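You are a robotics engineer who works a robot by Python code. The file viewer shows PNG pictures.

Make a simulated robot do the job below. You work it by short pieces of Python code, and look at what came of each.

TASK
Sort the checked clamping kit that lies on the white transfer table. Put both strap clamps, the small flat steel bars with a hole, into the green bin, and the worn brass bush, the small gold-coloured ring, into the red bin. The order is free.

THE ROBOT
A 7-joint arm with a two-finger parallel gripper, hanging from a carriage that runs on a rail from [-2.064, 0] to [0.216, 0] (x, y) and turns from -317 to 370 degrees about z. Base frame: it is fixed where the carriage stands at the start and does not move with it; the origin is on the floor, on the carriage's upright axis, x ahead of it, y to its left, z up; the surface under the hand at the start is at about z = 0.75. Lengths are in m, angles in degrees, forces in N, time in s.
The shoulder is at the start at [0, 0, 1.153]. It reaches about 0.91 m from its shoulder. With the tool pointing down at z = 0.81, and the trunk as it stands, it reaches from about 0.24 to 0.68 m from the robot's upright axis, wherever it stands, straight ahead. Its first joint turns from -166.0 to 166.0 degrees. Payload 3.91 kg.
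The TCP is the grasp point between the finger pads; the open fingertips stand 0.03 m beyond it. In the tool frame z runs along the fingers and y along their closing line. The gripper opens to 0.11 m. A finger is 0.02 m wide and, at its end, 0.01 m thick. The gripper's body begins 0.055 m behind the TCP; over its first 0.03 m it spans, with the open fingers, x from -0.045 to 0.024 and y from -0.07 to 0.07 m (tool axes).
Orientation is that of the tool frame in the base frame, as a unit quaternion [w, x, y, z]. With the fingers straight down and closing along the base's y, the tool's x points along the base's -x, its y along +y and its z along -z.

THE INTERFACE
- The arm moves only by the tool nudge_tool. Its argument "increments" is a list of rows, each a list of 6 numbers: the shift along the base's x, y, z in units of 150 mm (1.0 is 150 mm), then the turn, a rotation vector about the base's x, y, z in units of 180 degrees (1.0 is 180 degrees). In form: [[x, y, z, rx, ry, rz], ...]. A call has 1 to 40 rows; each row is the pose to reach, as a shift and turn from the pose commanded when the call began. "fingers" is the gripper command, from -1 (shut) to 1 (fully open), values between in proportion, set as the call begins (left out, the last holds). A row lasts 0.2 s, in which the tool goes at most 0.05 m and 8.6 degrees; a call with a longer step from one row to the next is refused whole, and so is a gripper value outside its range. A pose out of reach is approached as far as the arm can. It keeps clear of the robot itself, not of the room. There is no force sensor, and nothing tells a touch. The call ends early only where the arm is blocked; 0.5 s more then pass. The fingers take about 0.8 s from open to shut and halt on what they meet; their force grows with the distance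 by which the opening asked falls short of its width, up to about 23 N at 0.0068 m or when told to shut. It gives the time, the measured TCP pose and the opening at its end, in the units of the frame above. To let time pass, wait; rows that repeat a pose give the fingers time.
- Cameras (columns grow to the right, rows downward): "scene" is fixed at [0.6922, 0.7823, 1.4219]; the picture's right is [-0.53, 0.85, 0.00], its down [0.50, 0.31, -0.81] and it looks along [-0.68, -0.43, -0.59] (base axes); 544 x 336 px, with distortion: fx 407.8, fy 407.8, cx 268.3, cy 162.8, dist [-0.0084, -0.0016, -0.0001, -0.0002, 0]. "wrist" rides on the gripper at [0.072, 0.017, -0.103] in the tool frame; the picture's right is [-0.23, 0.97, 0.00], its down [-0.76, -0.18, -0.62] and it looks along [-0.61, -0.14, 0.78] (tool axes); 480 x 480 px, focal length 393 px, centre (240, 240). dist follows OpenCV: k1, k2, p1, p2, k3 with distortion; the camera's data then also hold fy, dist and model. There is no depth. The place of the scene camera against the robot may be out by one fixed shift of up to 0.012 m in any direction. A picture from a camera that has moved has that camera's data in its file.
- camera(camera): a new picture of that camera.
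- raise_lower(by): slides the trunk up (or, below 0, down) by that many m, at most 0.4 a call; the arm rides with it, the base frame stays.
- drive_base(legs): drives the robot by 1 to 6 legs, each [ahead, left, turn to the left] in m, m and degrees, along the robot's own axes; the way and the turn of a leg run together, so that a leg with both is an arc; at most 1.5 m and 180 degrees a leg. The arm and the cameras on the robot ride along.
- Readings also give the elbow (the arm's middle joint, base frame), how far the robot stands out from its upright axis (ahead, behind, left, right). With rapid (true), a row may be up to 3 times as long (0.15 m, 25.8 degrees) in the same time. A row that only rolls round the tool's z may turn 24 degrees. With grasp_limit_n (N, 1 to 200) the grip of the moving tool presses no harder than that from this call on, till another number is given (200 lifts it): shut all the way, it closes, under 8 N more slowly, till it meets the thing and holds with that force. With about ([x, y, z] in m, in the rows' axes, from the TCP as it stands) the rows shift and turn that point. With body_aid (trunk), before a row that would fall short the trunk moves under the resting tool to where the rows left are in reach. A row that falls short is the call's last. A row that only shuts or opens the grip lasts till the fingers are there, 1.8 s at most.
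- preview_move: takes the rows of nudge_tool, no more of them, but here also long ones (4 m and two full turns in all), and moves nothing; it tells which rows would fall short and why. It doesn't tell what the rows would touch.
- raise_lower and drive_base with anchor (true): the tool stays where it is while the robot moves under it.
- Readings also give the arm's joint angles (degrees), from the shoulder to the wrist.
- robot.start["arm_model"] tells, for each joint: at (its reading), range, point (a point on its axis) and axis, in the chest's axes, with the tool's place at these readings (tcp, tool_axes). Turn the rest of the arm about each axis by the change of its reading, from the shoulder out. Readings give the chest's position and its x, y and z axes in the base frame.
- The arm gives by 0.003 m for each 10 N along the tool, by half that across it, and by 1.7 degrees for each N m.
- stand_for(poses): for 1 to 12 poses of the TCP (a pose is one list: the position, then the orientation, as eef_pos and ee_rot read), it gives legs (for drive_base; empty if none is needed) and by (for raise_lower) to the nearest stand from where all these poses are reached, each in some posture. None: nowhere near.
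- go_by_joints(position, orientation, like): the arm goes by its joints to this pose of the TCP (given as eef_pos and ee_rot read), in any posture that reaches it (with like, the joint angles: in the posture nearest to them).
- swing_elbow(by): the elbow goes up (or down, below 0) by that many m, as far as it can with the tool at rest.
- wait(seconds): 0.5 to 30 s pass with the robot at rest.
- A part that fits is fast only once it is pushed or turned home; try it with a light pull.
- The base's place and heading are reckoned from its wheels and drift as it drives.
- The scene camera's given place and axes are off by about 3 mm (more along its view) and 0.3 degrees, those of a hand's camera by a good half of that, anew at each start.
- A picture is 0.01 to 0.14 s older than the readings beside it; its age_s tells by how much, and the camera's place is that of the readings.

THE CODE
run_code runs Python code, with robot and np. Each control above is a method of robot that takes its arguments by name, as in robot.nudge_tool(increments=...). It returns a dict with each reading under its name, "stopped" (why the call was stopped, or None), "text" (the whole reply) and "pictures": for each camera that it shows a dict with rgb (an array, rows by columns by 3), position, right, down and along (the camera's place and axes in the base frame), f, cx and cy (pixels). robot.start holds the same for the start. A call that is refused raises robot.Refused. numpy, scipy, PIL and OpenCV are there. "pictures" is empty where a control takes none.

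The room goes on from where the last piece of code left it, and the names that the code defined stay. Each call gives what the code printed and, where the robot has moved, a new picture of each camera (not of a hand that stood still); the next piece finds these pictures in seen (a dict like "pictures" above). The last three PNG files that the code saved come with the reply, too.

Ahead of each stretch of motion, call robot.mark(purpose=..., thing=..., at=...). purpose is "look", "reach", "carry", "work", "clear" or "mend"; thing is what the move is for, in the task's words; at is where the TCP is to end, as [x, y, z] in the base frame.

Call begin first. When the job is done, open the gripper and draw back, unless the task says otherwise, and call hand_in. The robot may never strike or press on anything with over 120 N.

Request:
begin()

```text
The code runs in /workdir/runs/start0.
time_s: 0.0
eef_pos: [0.0802, 0.4681, 1.1676]
ee_rot: [0.0, -0.001, 1.0, 0.0]
grip_width: 0.11
joint angles: [-34.0, 98.1, -63.5, 96.1, 102.0, -115.2, 134.6]
elbow: [0.2723, 0.2239, 1.2186]
trunk travel left (down, up): [-0.075, 0.505]
robot x, y, heading: [0.0045, 0.0011, -0.1]
stands out: [0.348, 0.098, 0.538, 0.098]
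chest position: [-0.0006, -0.0011, 1.1519]
chest axes: [[1.0, 0.0, 0.0], [0.0, 1.0, 0.0], [0.0, 0.0, 1.0]]
at 0 s; pictures: scene, wrist
```

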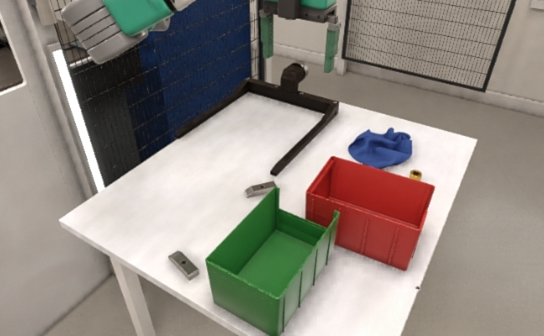

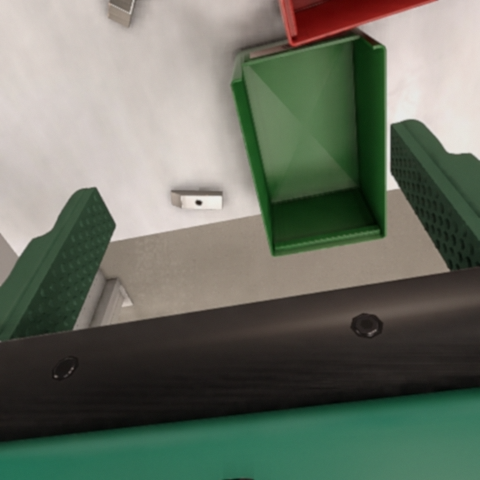

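```python
import numpy as np, cv2
from PIL import Image
s=robot.start
for k,v in s.items():
    if k!='pictures': print(k, v)
for n,p in s['pictures'].items():
    print(n,{k:(v if k!='rgb' else v.shape) for k,v in p.items()})
S0=s['pictures']['scene'];W0=s['pictures']['wrist']
Image.fromarray(S0['rgb']).resize((544*3,336*3),Image.BICUBIC).save('s.png')
Image.fromarray(W0['rgb']).resize((1200,1200),Image.BICUBIC).save('w.png')
```

```text
stopped None
text time_s: 0.0
eef_pos: [0.0802, 0.4681, 1.1676]
ee_rot: [0.0, -0.001, 1.0, 0.0]
grip_width: 0.11
joint angles: [-34.0, 98.1, -63.5, 96.1, 102.0, -115.2, 134.6]
elbow: [0.2723, 0.2239, 1.2186]
trunk travel left (down, up): [-0.075, 0.505]
robot x, y, heading: [0.0045, 0.0011, -0.1]
stands out: [0.348, 0.098, 0.538, 0.098]
chest position: [-0.0006, -0.0011, 1.1519]
chest axes: [[1.0, 0.0, 0.0], [0.0, 1.0, 0.0], [0.0, 0.0, 1.0]]
time_s 0.0
eef_pos [0.0802, 0.4681, 1.1676]
ee_rot [0.0, -0.001, 1.0, 0.0]
grip_width 0.11
joint angles [-34.0, 98.1, -63.5, 96.1, 102.0, -115.2, 134.6]
elbow [0.2723, 0.2239, 1.2186]
trunk travel left (down, up) [-0.075, 0.505]
robot x, y, heading [0.0045, 0.0011, -0.1]
stands out [0.348, 0.098, 0.538, 0.098]
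chest position [-0.0006, -0.0011, 1.1519]
chest axes [[1.0, 0.0, 0.0], [0.0, 1.0, 0.0], [0.0, 0.0, 1.0]]
arm_model {'at': [-33.96, 98.14, -63.48, 96.08, 101.97, -115.17, 134.61], 'range': [[-164.0, 164.0], [-66.0, 124.0], [-147.0, 147.0], [2.0, 147.0], [-164.0, 164.0], [-115.0, 115.0], [-172.0, 172.0]], 'point': [[0.0, 0.0, 0.1028], [0.0, 0.0, 0.0], [0.0876, 0.059, 0.0151], [0.2713, 0.2231, 0.067], [0.2296, 0.3176, 0.1208], [0.0806, 0.4685, 0.2202], [0.0807, 0.4685, 0.1502]], 'axis': [[0.0, 0.0, -1.0], [0.5585, -0.8295, 0.0], [0.8211, 0.5529, 0.1417], [0.1442, -0.4411, 0.8858], [-0.6361, 0.6444, 0.4245], [0.7116, 0.7025, -0.0001], [0.0005, -0.0007, -1.0]], 'slides': [False, False, False, False, False, False, False], 'tcp': [0.0807, 0.4684, 0.0152], 'tool_axes': [[-1.0, -0.0004, -0.0005], [-0.0004, 1.0, -0.0007], [0.0005, -0.0007, -1.0]]}
scene {'position': array([0.6922, 0.7823, 1.4219]), 'right': array([-0.5306,  0.8476,  0.    ]), 'down': array([ 0.5027,  0.3147, -0.8051]), 'along': array([-0.6824, -0.4272, -0.5931]), 'f': 407.8, 'cx': 268.3, 'cy': 162.8, 'fy': 407.8, 'dist': array([-0.0084, -0.0016, -0.0001, -0.0002,  0.    ]), 'model': 'radial', 'age_s': 0.043, 'rgb': (336, 544, 3)}
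wrist {'position': array([0.0087, 0.4851, 1.272 ]), 'right': array([2.279e-01, 9.736e-01, 3.000e-04]), 'down': array([ 0.7612, -0.1782,  0.6236]), 'along': array([ 0.6073, -0.142 , -0.7818]), 'f': 392.9, 'cx': 240.0, 'cy': 240.0, 'age_s': 0.039, 'rgb': (480, 480, 3)}
at 0 s; pictures: s.png, w.png
```

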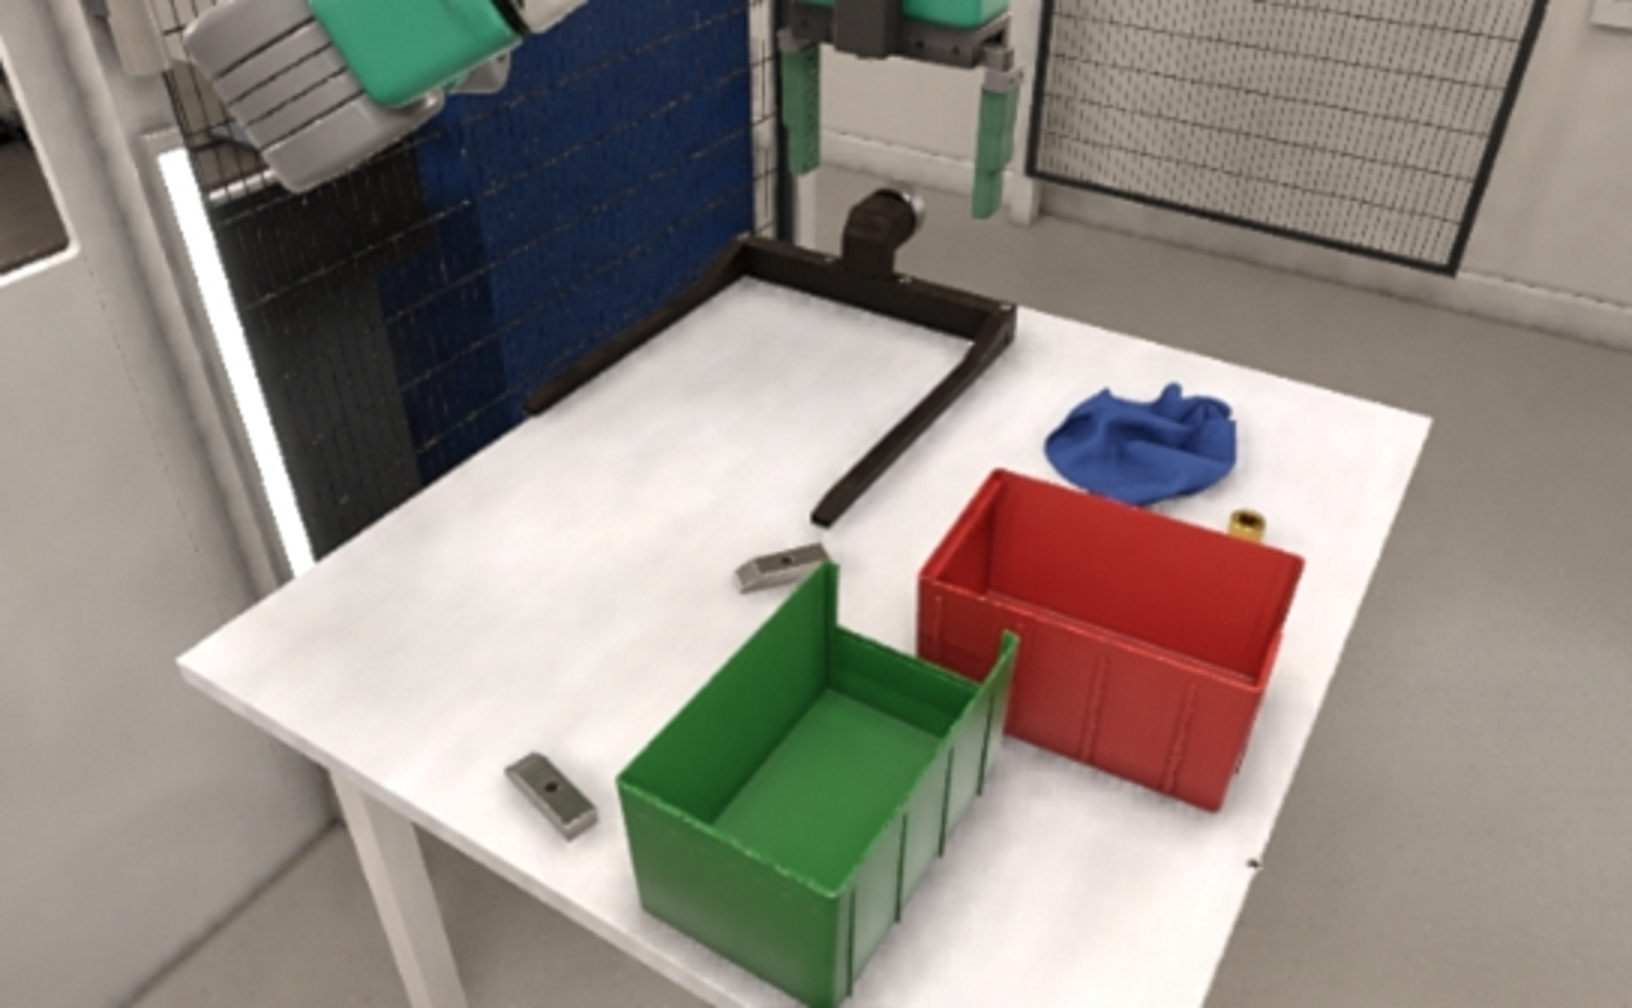

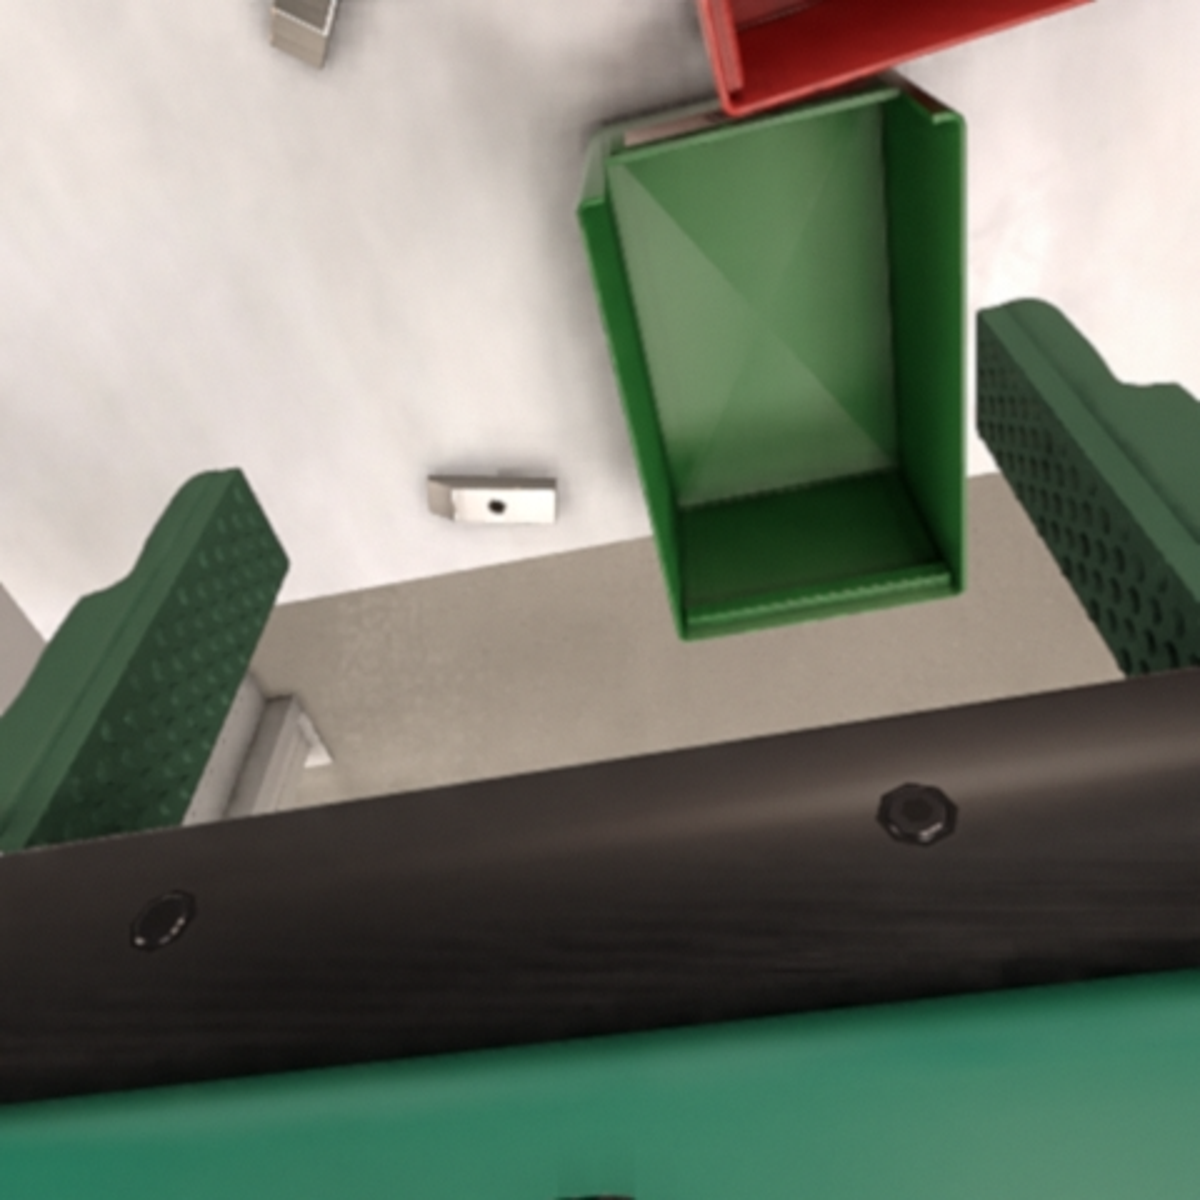

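```python
def ray(c,u,v):
    x=(u-c['cx'])/c['f']; y=(v-c['cy'])/c.get('fy',c['f'])
    if 'dist' in c:
        K=np.array([[c['f'],0,c['cx']],[0,c.get('fy',c['f']),c['cy']],[0,0,1]])
        x,y=cv2.undistortPoints(np.array([[[u,v]]],float),K,np.array(c['dist']))[0,0]
    d=x*np.array(c['right'])+y*np.array(c['down'])+np.array(c['along'])
    return np.array(c['position']),d/np.linalg.norm(d)
def onz(c,u,v,z):
    o,d=ray(c,u,v); return o+d*(z-o[2])/d[2]
def tri(*obs):
    A=np.zeros((3,3));b=np.zeros(3);R=[]
    for c,u,v in obs:
        o,d=ray(c,u,v);M=np.eye(3)-np.outer(d,d);A+=M;b+=M@o;R.append((o,M))
    p=np.linalg.solve(A,b)
    return p.round(4),[round(float(np.linalg.norm(M@(p-o))),4) for o,M in R]
def proj(c,p):
    d=np.array(p)-c['position'];z=d@c['along'];x=d@c['right']/z;y=d@c['down']/z
    if 'dist' in c:
        k=c['dist'];r=x*x+y*y;s=1+k[0]*r+k[1]*r*r;x*=s;y*=s
    return np.array([c['cx']+c['f']*x,c['cy']+c['f']*y])
def crop(img,u0,v0,u1,v1,k,name,step=10,gain=1.0):
    from PIL import ImageDraw
    a=np.clip(img[v0:v1,u0:u1].astype(float)*gain,0,255).astype(np.uint8)
    im=Image.fromarray(a).resize(((u1-u0)*k,(v1-v0)*k),Image.BICUBIC)
    d=ImageDraw.Draw(im)
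    for u in range((u0//step+1)*step,u1,step):
        x=(u-u0+.5)*k; d.line([x,0,x,8],fill=(255,0,255)); d.text((x+2,8),str(u),fill=(255,0,255))
    for v in range((v0//step+1)*step,v1,step):
        y=(v-v0+.5)*k; d.line([0,y,8,y],fill=(255,0,255)); d.text((10,y-5),str(v),fill=(255,0,255))
    if name: im.save(name)
    return im
def avg(cam,n=6):
    ps=[robot.camera(camera=cam)['pictures'][cam] for i in range(n)]
    p=dict(ps[-1]); p['rgb']=np.mean([q['rgb'] for q in ps],0).round().astype(np.uint8); return p
S0=avg('scene');W0=avg('wrist')
f=lambda x,y:((x+.5)/3-.5,(y+.5)/3-.5)
g=lambda x,y:((x+.5)/2.5-.5,(y+.5)/2.5-.5)
print('hole A',tri((S0,*f(550,787)),(W0,*g(497,506))))
print('green far-left rim',tri((S0,*f(620,778)),(W0,*g(684,638))))
print('green far-right rim',tri((S0,*f(838,893)),(W0,*g(962,592))))
print('green near-left rim',tri((S0,*f(830,563)),(W0,*g(581,207))))
print('green near-right rim',tri((S0,*f(1012,633)),(W0,*g(960,116))))
print('red corner',tri((S0,*f(920,577)),(W0,*g(729,113))))
print('clampB tip',tri((S0,*f(742,591)),(W0,*g(322,68))))
for n,(x,y) in dict(tc1=(178,660),tc2=(1432,420),bush=(1246,540),cloth=(1140,450),fork=(818,522)).items(): print(n,onz(S0,*f(x,y),0.75))
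a=crop(S0['rgb'],155,240,215,290,12,None);b=crop(S0['rgb'],235,165,295,215,12,None);c=crop(S0['rgb'],390,150,450,200,12,None)
im=Image.new('RGB',(1440,1200));im.paste(a,(0,0));im.paste(b,(720,0));im.paste(c,(0,600));im.paste(crop(W0['rgb'],165,175,225,225,12,None),(720,600));im.save('c.png')
```

```text
hole A (array([0.3177, 0.3451, 0.764 ]), [0.0027, 0.0027])
green far-left rim (array([0.3541, 0.4481, 0.8742]), [0.0025, 0.0025])
green far-right rim (array([0.3542, 0.5928, 0.8756]), [0.0021, 0.0021])
green near-left rim (array([0.1246, 0.4487, 0.8726]), [0.0016, 0.0016])
green near-right rim (array([0.1248, 0.5903, 0.877 ]), [0.0047, 0.0047])
red corner (array([0.1044, 0.5099, 0.873 ]), [0.0024, 0.0024])
clampB tip (array([0.0699, 0.3332, 0.752 ]), [0.0027, 0.0027])
tc1 [0.36923803 0.00228751 0.75      ]
tc2 [-0.51481653  0.76982791  0.75      ]
bush [-0.22237175  0.66556706  0.75      ]
cloth [-0.3072145   0.53863325  0.75      ]
fork [-0.04496903  0.33357079  0.75      ]
at 0 s; pictures: c.png
```

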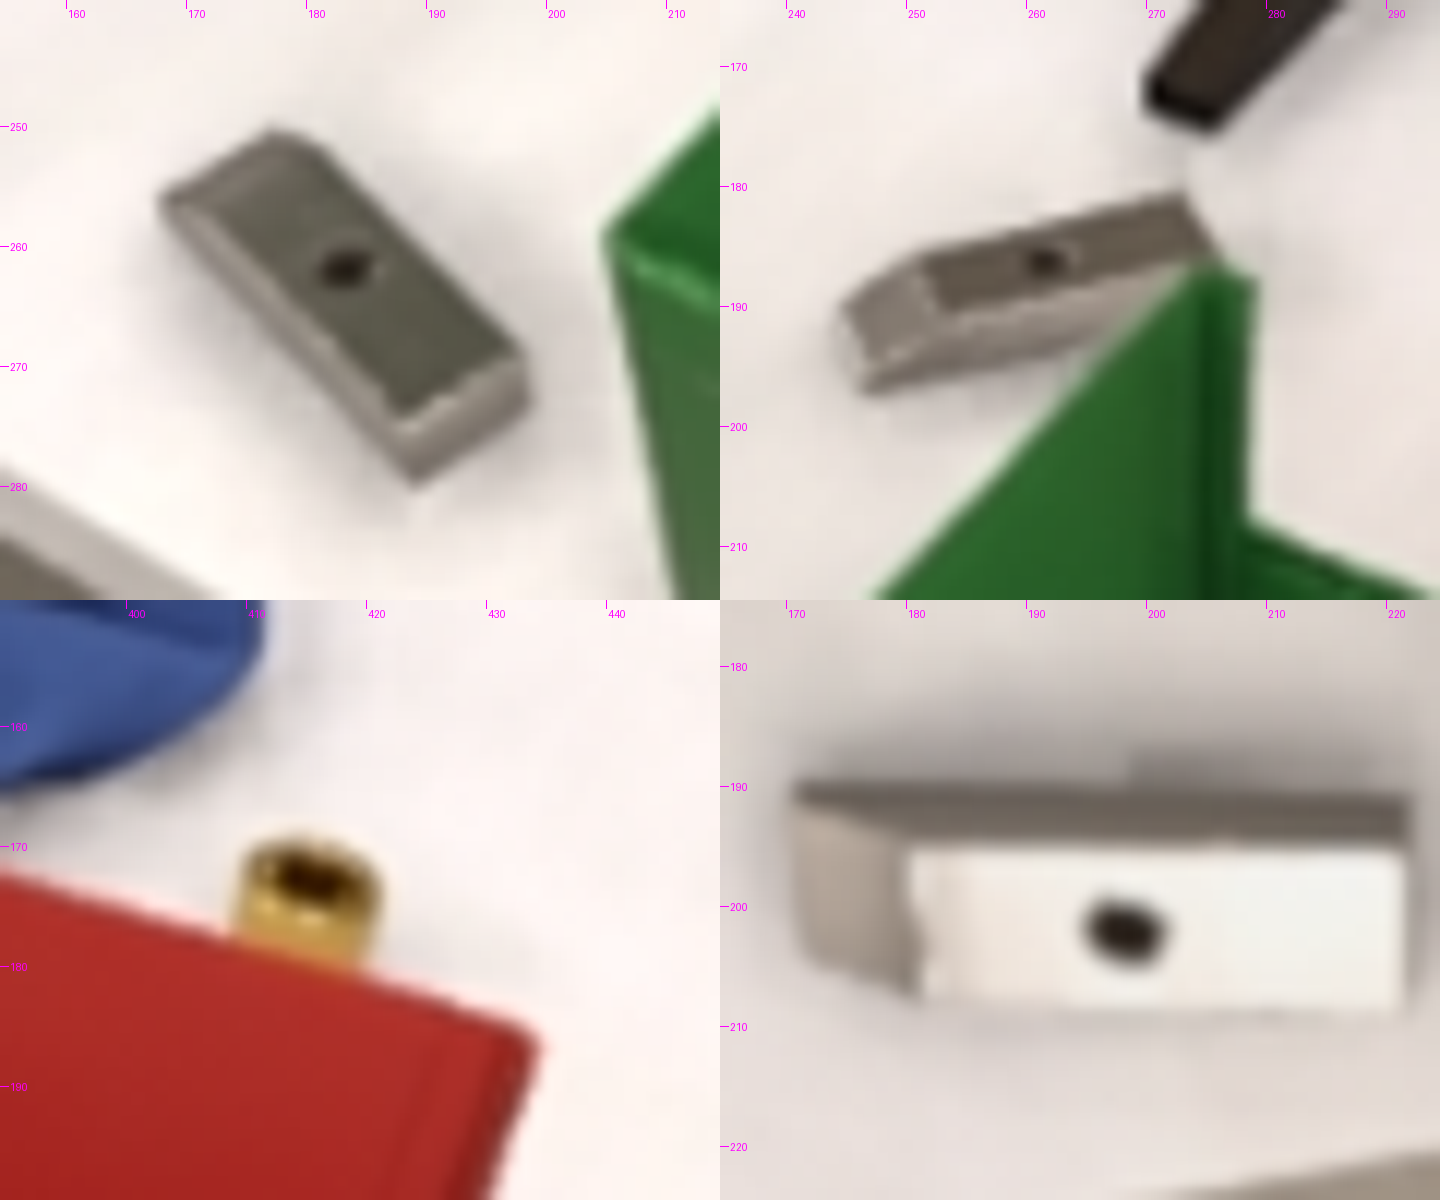

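```python
np.set_printoptions(precision=4,suppress=True)
zt=0.764
print('A wrist top',[onz(W0,u,v,zt) for u,v in [(180,195),(221.6,195.3),(221.4,208.7),(181.3,208),(198.3,202.3)]])
print('A wrist bot',[onz(W0,u,v,0.75) for u,v in [(170.5,189.6),(222,190.5)]])
print('A scene top',[onz(S0,u,v,zt) for u,v in [(198.2,268.7),(188,274.8),(181,251.5),(171.5,257),(183.2,262)]])
print('A scene bot',[onz(S0,u,v,0.75) for u,v in [(189,280.3),(199,273.8),(167.8,257.3)]])
print('B scene top',[onz(S0,u,v,zt) for u,v in [(273,180.3),(276.3,185.5),(250.8,186),(253.5,191),(261.5,186.3)]])
print('B scene bot',[onz(S0,u,v,0.75) for u,v in [(246.3,197.6)]])
for z in (0.77,0.775,0.78): print('bush top',onz(S0,415.5,173,z), onz(S0,409.7,172,z),onz(S0,421.3,174.3,z))
for n,(x,y) in dict(r1=(920,577),r2=(997,469),r3=(1303,558),r4=(1259,686)).items(): print(n,onz(S0,*f(x,y),0.874))
print('red foot',onz(S0,*f(1218,810),0.75))
for n,(x,y) in dict(c1=(1045,450),c2=(1140,506),c3=(1237,455),c4=(1215,488)).items(): print(n,onz(S0,*f(x,y),0.755))
for n,(x,y) in dict(f1=(818,522),f2=(1015,335),f3=(530,412)).items(): print(n,onz(S0,*f(x,y),0.755))
# top-down rectification
def rect(c,z,x0,x1,y0,y1,res=0.001):
    xs=np.arange(x0,x1,res);ys=np.arange(y1,y0,-res)
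    X,Y=np.meshgrid(xs,ys);P=np.stack([X,Y,np.full_like(X,z)],-1)-c['position']
    Z=P@c['along'];x=P@c['right']/Z;y=P@c['down']/Z
    if 'dist' in c:
        k=c['dist'];r=x*x+y*y;s=1+k[0]*r+k[1]*r*r;x*=s;y*=s
    im=cv2.remap(c['rgb'],(c['cx']+c['f']*x).astype(np.float32),(c['cy']+c['f']*y).astype(np.float32),cv2.INTER_CUBIC)
    return im
Image.fromarray(rect(S0,0.755,-0.6,0.45,-0.05,0.85)).save('top.png')
```

```text
A wrist top [array([0.2976, 0.3242, 0.764 ]), array([0.3125, 0.3854, 0.764 ]), array([0.3361, 0.3789, 0.764 ]), array([0.3206, 0.3186, 0.764 ]), array([0.3166, 0.3473, 0.764 ])]
A wrist bot [array([0.293 , 0.3086, 0.75  ]), array([0.3126, 0.3855, 0.75  ])]
A scene top [array([0.3146, 0.3795, 0.764 ]), array([0.3371, 0.3722, 0.764 ]), array([0.2989, 0.3197, 0.764 ]), array([0.3206, 0.3131, 0.764 ]), array([0.3177, 0.3424, 0.764 ])]
A scene bot [array([0.3388, 0.3741, 0.75  ]), array([0.3157, 0.3807, 0.75  ]), array([0.3175, 0.297 , 0.75  ])]
B scene top [array([-0.0069,  0.3589,  0.764 ]), array([0.0065, 0.3769, 0.764 ]), array([0.0424, 0.3234, 0.764 ]), array([0.055, 0.34 , 0.764]), array([0.0291, 0.3469, 0.764 ])]
B scene bot [array([0.072 , 0.3294, 0.75  ])]
bush top [-0.2237  0.6622  0.77  ] [-0.2199  0.6481  0.77  ] [-0.2261  0.6766  0.77  ]
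bush top [-0.2166  0.6632  0.775 ] [-0.2129  0.6491  0.775 ] [-0.2191  0.6774  0.775 ]
bush top [-0.2096  0.6641  0.78  ] [-0.2059  0.6502  0.78  ] [-0.2121  0.6782  0.78  ]
r1 [0.1063 0.5082 0.874 ]
r2 [-0.0391  0.4987  0.874 ]
r3 [-0.0547  0.7269  0.874 ]
r4 [0.087  0.7352 0.874 ]
red foot [0.0829 0.7334 0.75  ]
c1 [-0.2512  0.4629  0.755 ]
c2 [-0.2138  0.5711  0.755 ]
c3 [-0.341   0.6221  0.755 ]
c4 [-0.277   0.6204  0.755 ]
f1 [-0.0395  0.3369  0.755 ]
f2 [-0.4431  0.3454  0.755 ]
f3 [-0.0391 -0.0029  0.755 ]
at 0 s; pictures: top.png
```

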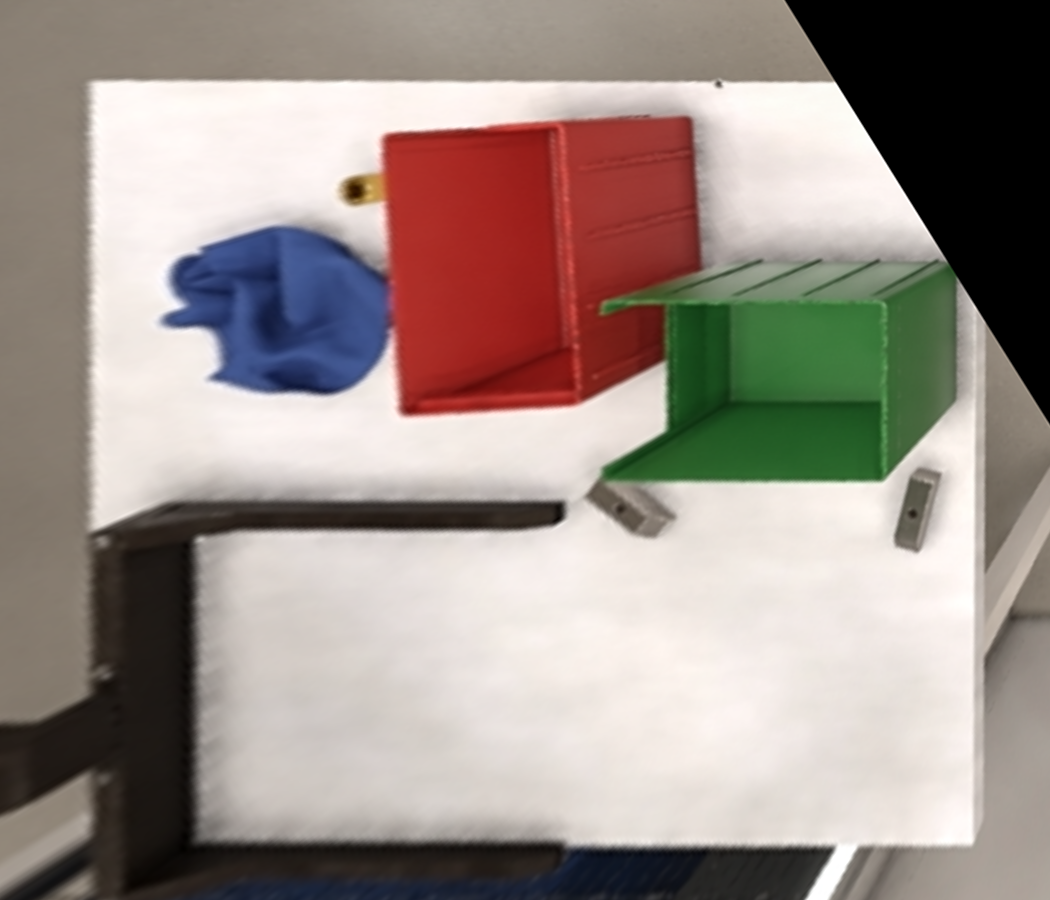

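```python
from scipy.spatial.transform import Rotation as R, Slerp
from scipy.interpolate import CubicSpline, PchipInterpolator
R0=R.from_quat([0,1,0,0])  # xyzw: fingers down, closing along y
def ori(yaw,tilt=0): return R.from_euler('z',yaw,degrees=True)*R0*R.from_euler('y',tilt,degrees=True)
def wxyz(r): q=r.as_quat(); return [q[3],q[0],q[1],q[2]]
def fromw(q): return R.from_quat([q[1],q[2],q[3],q[0]])
cmd={'p':np.array(robot.start['eef_pos']),'r':fromw(robot.start['ee_rot'])}
def row(p,r): return list((np.array(p)-cmd['p'])/0.15)+list((r*cmd['r'].inv()).as_rotvec()/np.pi)
print('wall',onz(S0,*f(130,1005),0),onz(S0,*f(340,820),0))
for n,p,y in [('A',[0.317,0.346,0.783],76),('G',[0.28,0.53,0.79],90),('B',[0.03,0.35,0.783],144),('bush',[-0.215,0.667,0.785],150),('red',[0.02,0.61,0.79],178)]:
    print(n,robot.preview_move(increments=[row(p,ori(y))])['text'])
    print(robot.stand_for(poses=[p+wxyz(ori(y))])['text'])
```

```text
wall [ 0.4254 -0.3812  0.    ] [ 0.0893 -0.3841  0.    ]
A every row is in reach
legs: []
by: 0.0
G every row is in reach
legs: [[0.1501, 0.0, 0.0]]
by: 0.0
B every row is in reach
legs: []
by: 0.0
bush would fall short: row 1 (row 1: the arm is stretched; short by 0.023 m and 6.0 degrees; no clear posture reaches the last pose from here; it does with the tool turned by [29.0, 8.0, 0.0] degrees about the base axes; with body_aid the robot looks for a place from which the rows are in reach)
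legs: None
by: None
red every row is in reach
legs: []
by: 0.0
at 0 s; pictures: scene, wrist
```

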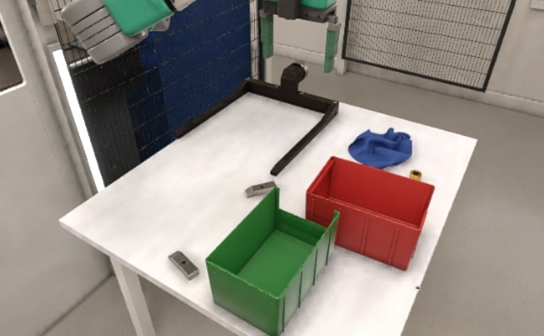

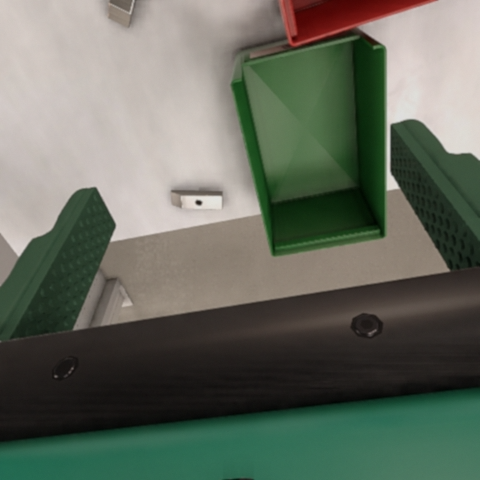

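```python
def plan(way,vmax=0.04,wmax=7.0,round_=0.03):
    """way: list of (pos,rot); corners rounded, eased at both ends"""
    P=[cmd['p']]+[np.array(w[0],float) for w in way]; Q=[cmd['r']]+[w[1] for w in way]
    L=[max(np.linalg.norm(P[i+1]-P[i])/vmax,np.degrees((Q[i+1]*Q[i].inv()).magnitude())/wmax,1e-3) for i in range(len(way))]
    T=np.r_[0,np.cumsum(L)]; sl=Slerp(T,R.concatenate(Q)); P=np.array(P)
    lin=lambda t:np.array([np.interp(t,T,P[:,k]) for k in range(3)])
    def pos(t):
        for i in range(1,len(T)-1):
            h=min(round_/vmax,L[i-1]/2,L[i]/2)
            if abs(t-T[i])<h:
                u=(t-T[i]+h)/(2*h); return (1-u)**2*lin(T[i]-h)+2*u*(1-u)*P[i]+u*u*lin(T[i]+h)
        return lin(t)
    n=int(np.ceil(T[-1]+2))
    v=np.minimum(1,np.minimum((np.arange(n)+.7)/2.2,(n-np.arange(n)-.4)/2.6)); t=np.cumsum(v)/v.sum()*T[-1]
    return [(pos(x),sl(min(x,T[-1]))) for x in t]
def show(r):
    print({k:r[k] for k in ['stopped','time_s','eef_pos','ee_rot','grip_width','joint angles','elbow','trunk travel left (down, up)','robot x, y, heading'] if k in r})
def go(way,fingers=None,vmax=0.04,wmax=7.0,round_=0.03,dry=False,**kw):
    pl=plan(way,vmax,wmax,round_); rows=[row(p,r) for p,r in pl]
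    pv=robot.preview_move(increments=rows)['text']
    if dry or 'every row is in reach' not in pv:
        print(len(rows),pv); return None
    if fingers is not None: kw['fingers']=fingers
    r=robot.nudge_tool(increments=rows,**kw); show(r)
    if r['stopped'] is None: cmd['p'],cmd['r']=pl[-1]
    else: print(r['text']); cmd['p'],cmd['r']=np.array(r['eef_pos']),fromw(r['ee_rot'])
    return r
robot.mark(purpose='reach',thing='strap clamp',at=[0.317,0.347,0.783])
r=go([([0.317,0.347,0.93],ori(70)),([0.317,0.347,0.86],ori(76))],fingers=0.0)
S1=avg('scene');W1=avg('wrist')
Image.fromarray(S1['rgb']).resize((544*3,336*3),Image.BICUBIC).save('s.png')
crop(W1['rgb'],120,0,400,280,4,'w.png',20)
```

```text
{'stopped': None, 'time_s': 3.2, 'eef_pos': [0.3182, 0.3477, 0.8612], 'ee_rot': [-0.001, -0.615, 0.788, -0.001], 'grip_width': 0.0551, 'joint angles': [5.5, 80.4, -96.8, 106.3, 78.9, -86.3, 25.9], 'elbow': [0.3506, 0.003, 1.0928], 'trunk travel left (down, up)': [-0.075, 0.505], 'robot x, y, heading': [0.0045, 0.0011, -0.1]}
at 3 s; pictures: scene, wrist, s.png, w.png
```

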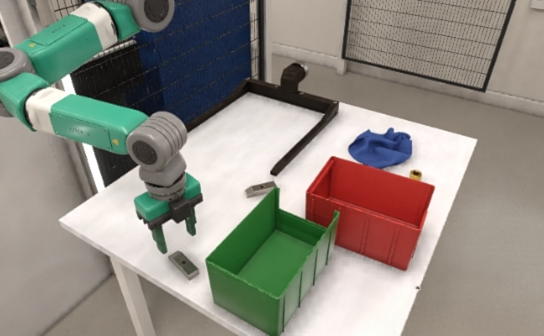

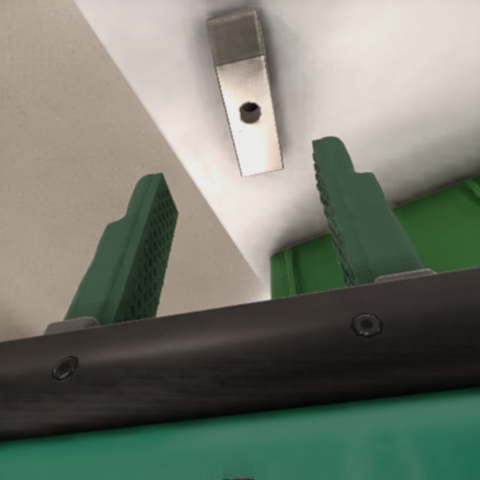

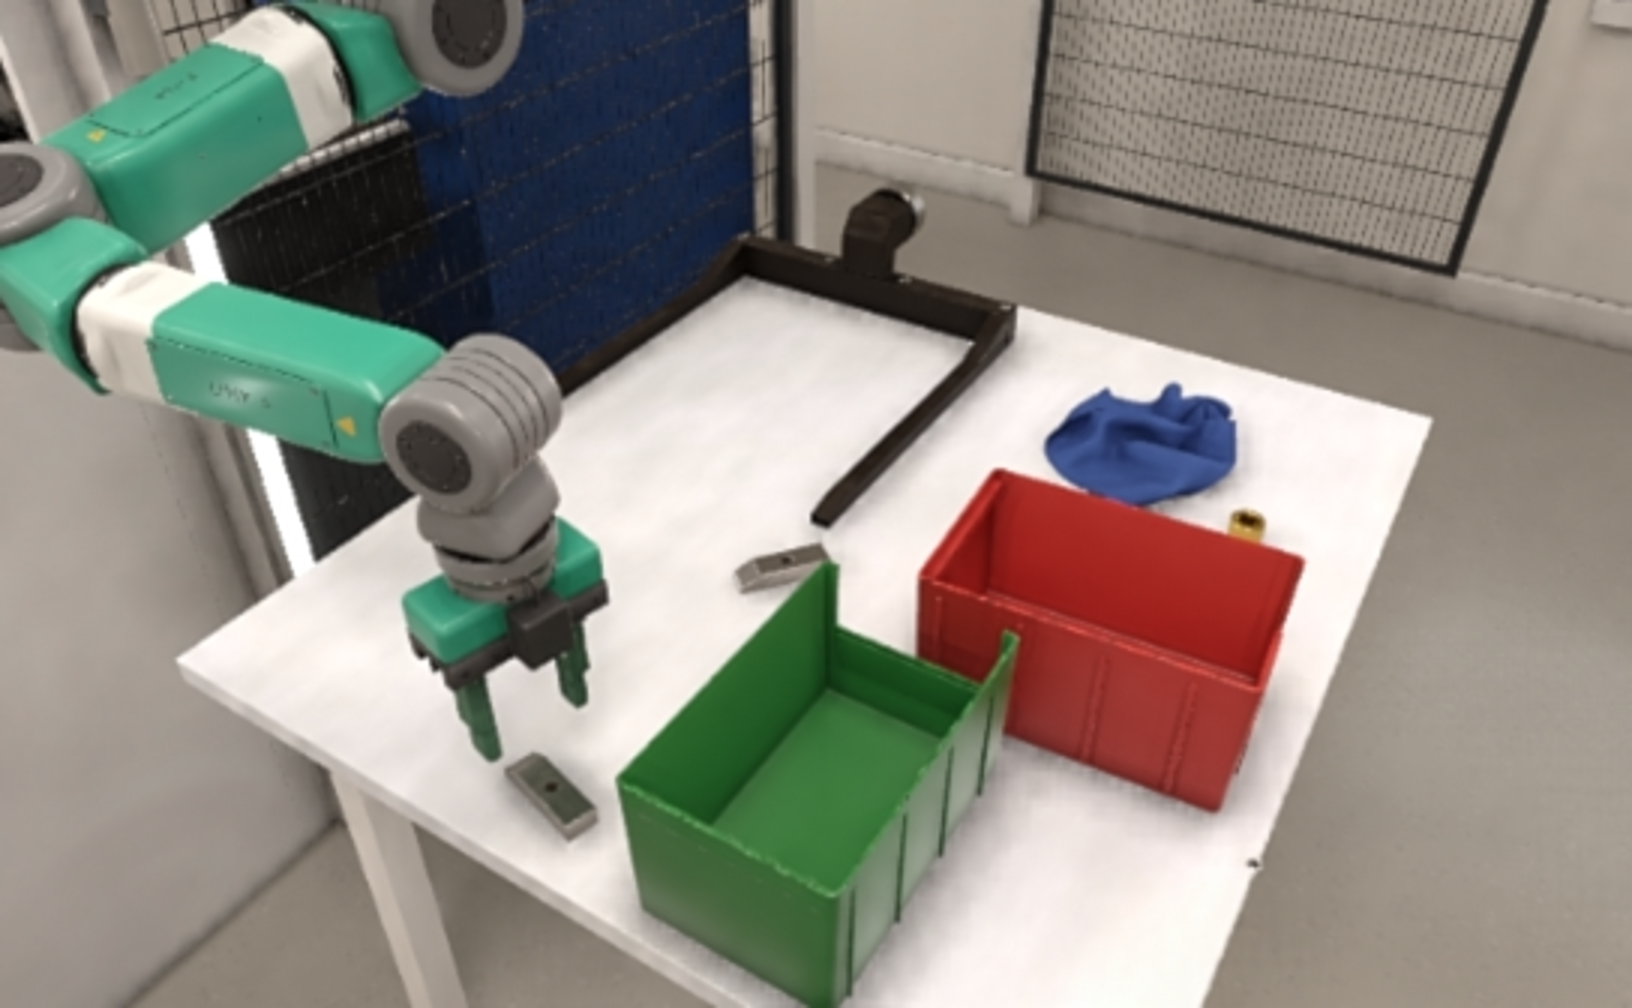

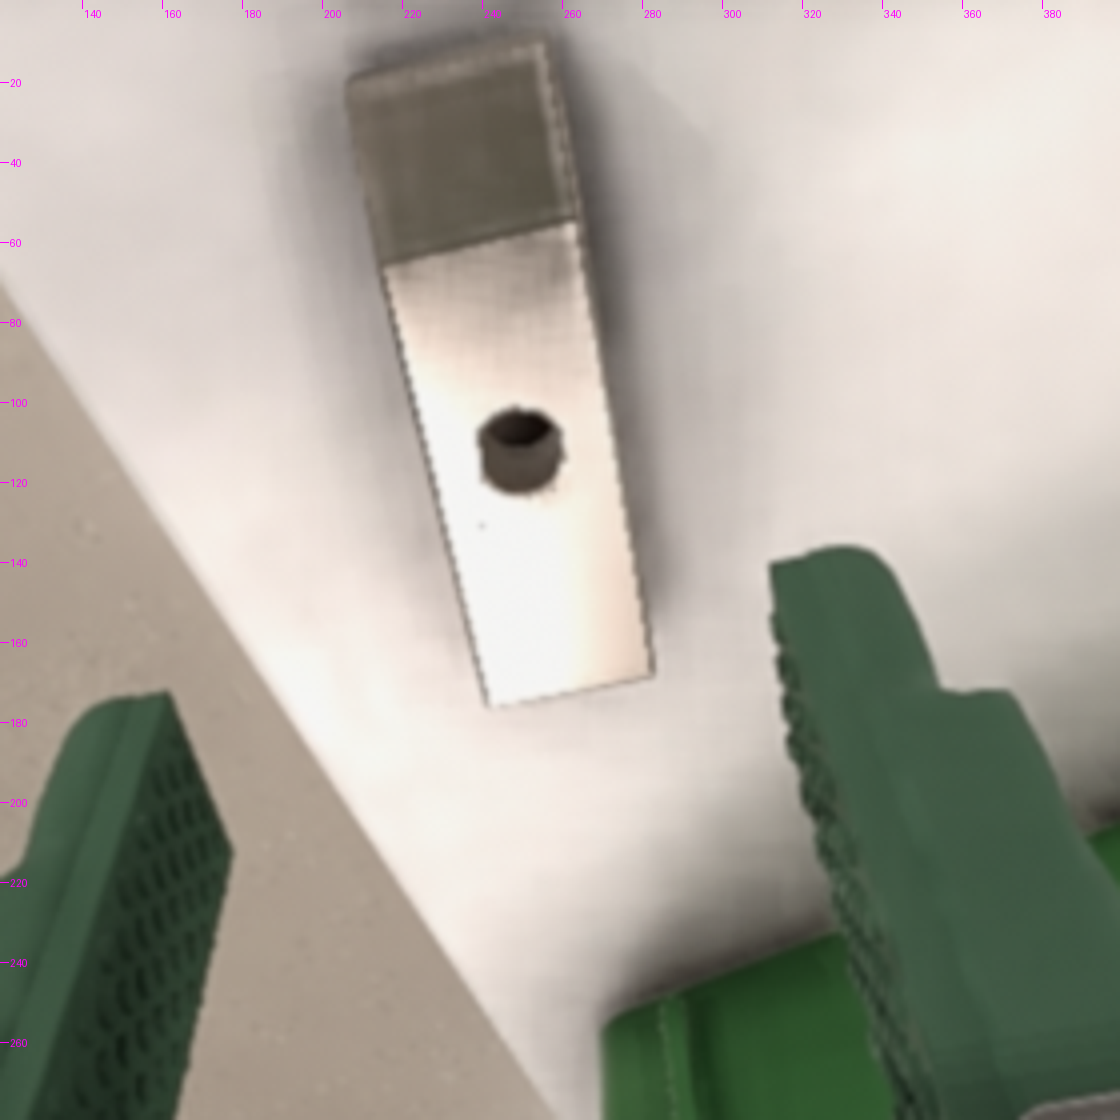

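```python
pts=[((198.3,202.3),(249.5,112)),((180,195),(263.5,54.5)),((221.6,195.3),(283,168.5)),((221.4,208.7),(241.3,176.5)),((181.3,208),(215.3,66))]
for a,b in pts: print(tri((W0,*a),(W1,*b)), onz(W1,*b,0.764))
print('tip bottom',tri((W0,170.5,189.6),(W1,255.5,7.5)))
print('green foot',tri((S0,*f(642,908)),(W1,270,256)),onz(W1,270,256,0.75))
# fingertips
Rt=fromw(r['ee_rot']);pt=np.array(r['eef_pos'])
for q in [(0.01,0.0275,0.03),(-0.01,0.0275,0.03),(0.01,-0.0275,0.03),(-0.01,-0.0275,0.03)]: print(q,proj(W1,pt+Rt.apply(q)),proj(S1,pt+Rt.apply(q)))
print('cam in scene',proj(S1,W1['position']))
crop(S1['rgb'],110,140,230,290,7,'c.png')
```

```text
(array([0.3145, 0.3484, 0.7677]), [0.0002, 0.0002]) [0.3153 0.3498 0.764 ]
(array([0.296 , 0.3262, 0.7684]), [0.001, 0.001]) [0.297 0.328 0.764]
(array([0.3118, 0.3862, 0.7664]), [0.0007, 0.0007]) [0.3127 0.3879 0.764 ]
(array([0.3349, 0.3797, 0.767 ]), [0.0007, 0.0007]) [0.3363 0.3817 0.764 ]
(array([0.3185, 0.3205, 0.7686]), [0.0008, 0.0008]) [0.32  0.322 0.764]
tip bottom (array([0.292 , 0.3099, 0.7526]), [0.0006, 0.0006])
green foot (array([0.352 , 0.4508, 0.7541]), [0.003, 0.003]) [0.3509 0.4561 0.75  ]
(0.01, 0.0275, 0.03) [311.743  134.9888] [189.4824 230.6109]
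(-0.01, 0.0275, 0.03) [317.646  182.3132] [195.4002 235.9644]
(0.01, -0.0275, 0.03) [166.7548 166.0961] [165.7558 245.0311]
(-0.01, -0.0275, 0.03) [183.3011 208.8012] [171.5503 250.8134]
cam in scene [156.6054 165.634 ]
at 3 s; pictures: c.png
```

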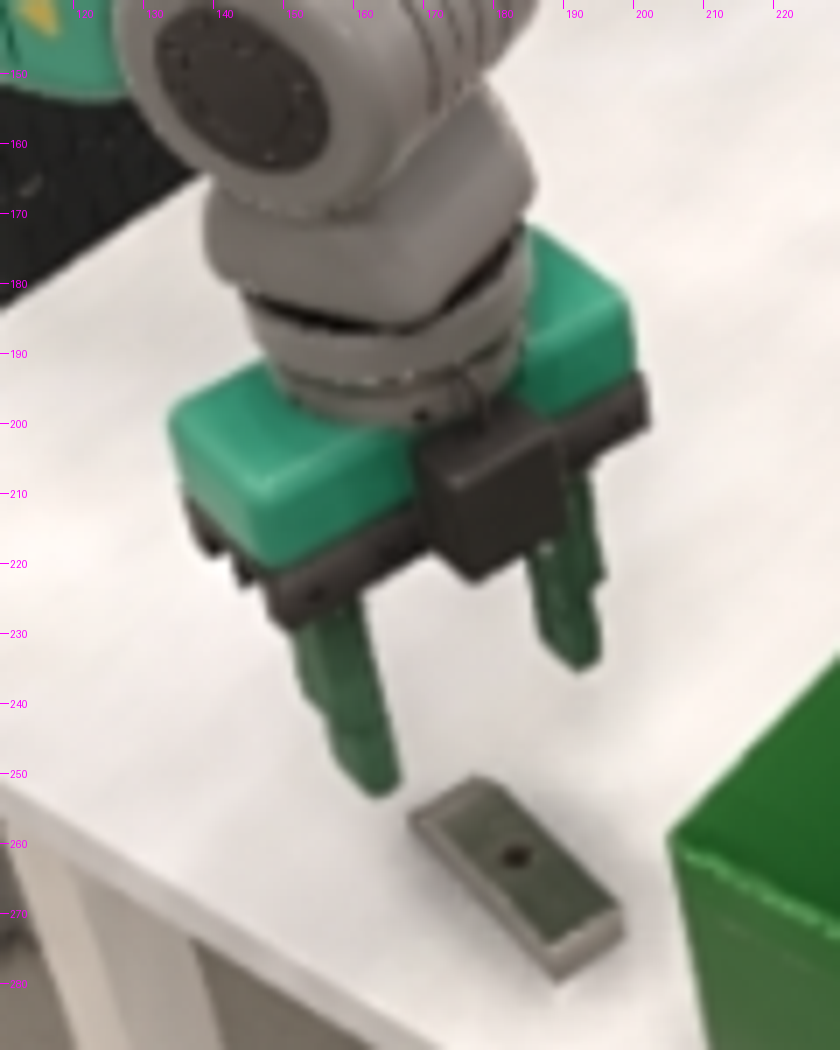

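```python
r=go([([0.3142,0.3485,0.784],ori(75))],vmax=0.025)
r=robot.nudge_tool(increments=[[0]*6],fingers=-1); show(r)
S2=avg('scene',3);W2=avg('wrist',3)
crop(S2['rgb'],130,170,250,310,7,'c.png')
```

```text
{'stopped': None, 'time_s': 4.8, 'eef_pos': [0.3142, 0.3486, 0.784], 'ee_rot': [0.002, -0.608, 0.794, -0.001], 'grip_width': 0.0551, 'joint angles': [4.6, 74.4, -103.2, 102.1, 71.4, -80.9, 26.0], 'elbow': [0.3425, 0.0075, 1.0535], 'trunk travel left (down, up)': [-0.081, 0.499], 'robot x, y, heading': [0.0045, 0.0011, -0.1]}
{'stopped': None, 'time_s': 5.6, 'eef_pos': [0.3143, 0.3486, 0.7841], 'ee_rot': [0.003, -0.608, 0.794, -0.002], 'grip_width': 0.0243, 'joint angles': [4.6, 74.3, -103.2, 102.2, 71.4, -80.9, 26.0], 'elbow': [0.3425, 0.0075, 1.0535], 'trunk travel left (down, up)': [-0.081, 0.499], 'robot x, y, heading': [0.0045, 0.0011, -0.1]}
at 6 s; pictures: scene, wrist, c.png
```

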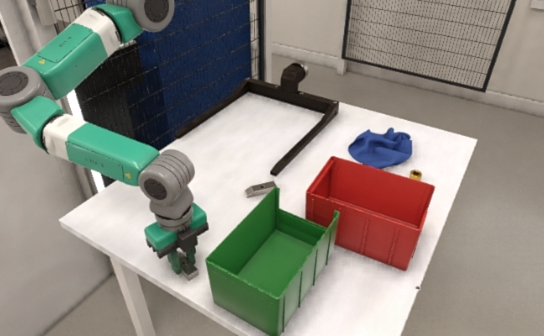

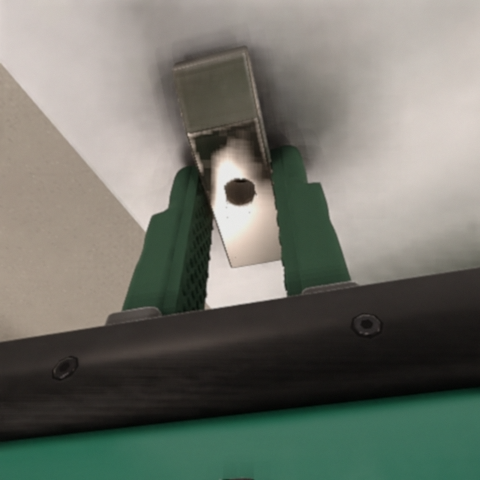

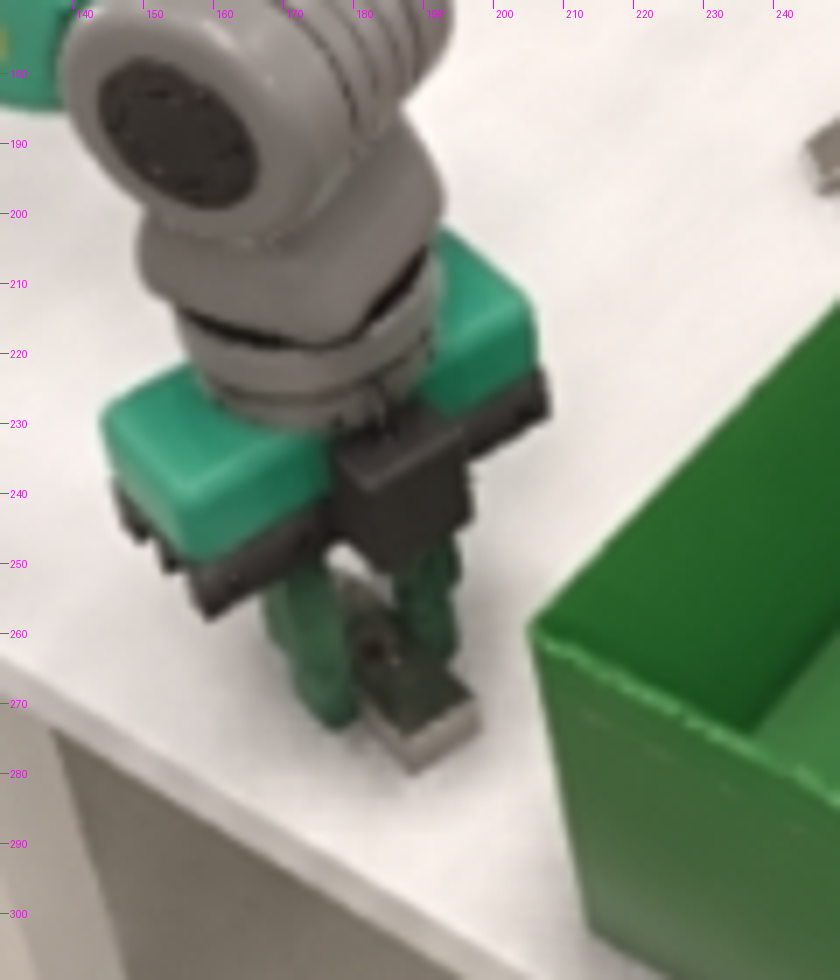

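```python
for n,q in dict(fl=(684,638),fr=(962,592),nl=(581,207),nr=(962,116),lipl=(690,613),lipr=(945,567),nl_in=(604,204),nr_in=(935,120)).items(): print(n,onz(W0,*g(*q),0.877))
for n,q in dict(floor_l=(680,505),floor_r=(893,470)).items(): print(n,onz(W0,*g(*q),0.755))
robot.mark(purpose='carry',thing='strap clamp',at=[0.252,0.529,0.788])
r=go([([0.3142,0.3485,0.95],ori(75)),([0.252,0.529,0.965],ori(78)),([0.252,0.529,0.925],ori(78))],round_=0.05,vmax=0.035)
S3=avg('scene');W3=avg('wrist')
crop(S3['rgb'],170,100,370,336,5,'c.png')
crop(W3['rgb'],0,0,480,340,3,'w.png',20,1.5)
```

```text
fl [0.3502 0.4506 0.877 ]
fr [0.3521 0.5943 0.877 ]
nl [0.1226 0.4506 0.877 ]
nr [0.1231 0.5953 0.877 ]
lipl [0.334  0.4566 0.877 ]
lipr [0.3338 0.5861 0.877 ]
nl_in [0.1236 0.4596 0.877 ]
nr_in [0.1222 0.5856 0.877 ]
floor_l [0.3471 0.4568 0.755 ]
floor_r [0.3518 0.5876 0.755 ]
{'stopped': None, 'time_s': 8.8, 'eef_pos': [0.2514, 0.5289, 0.9245], 'ee_rot': [0.001, -0.628, 0.779, 0.0], 'grip_width': 0.0002, 'joint angles': [-25.5, 85.6, -88.8, 79.5, 85.3, -90.4, 27.1], 'elbow': [0.3076, 0.1861, 1.1308], 'trunk travel left (down, up)': [-0.081, 0.499], 'robot x, y, heading': [0.0045, 0.0011, -0.1]}
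at 9 s; pictures: scene, wrist, c.png, w.png
```

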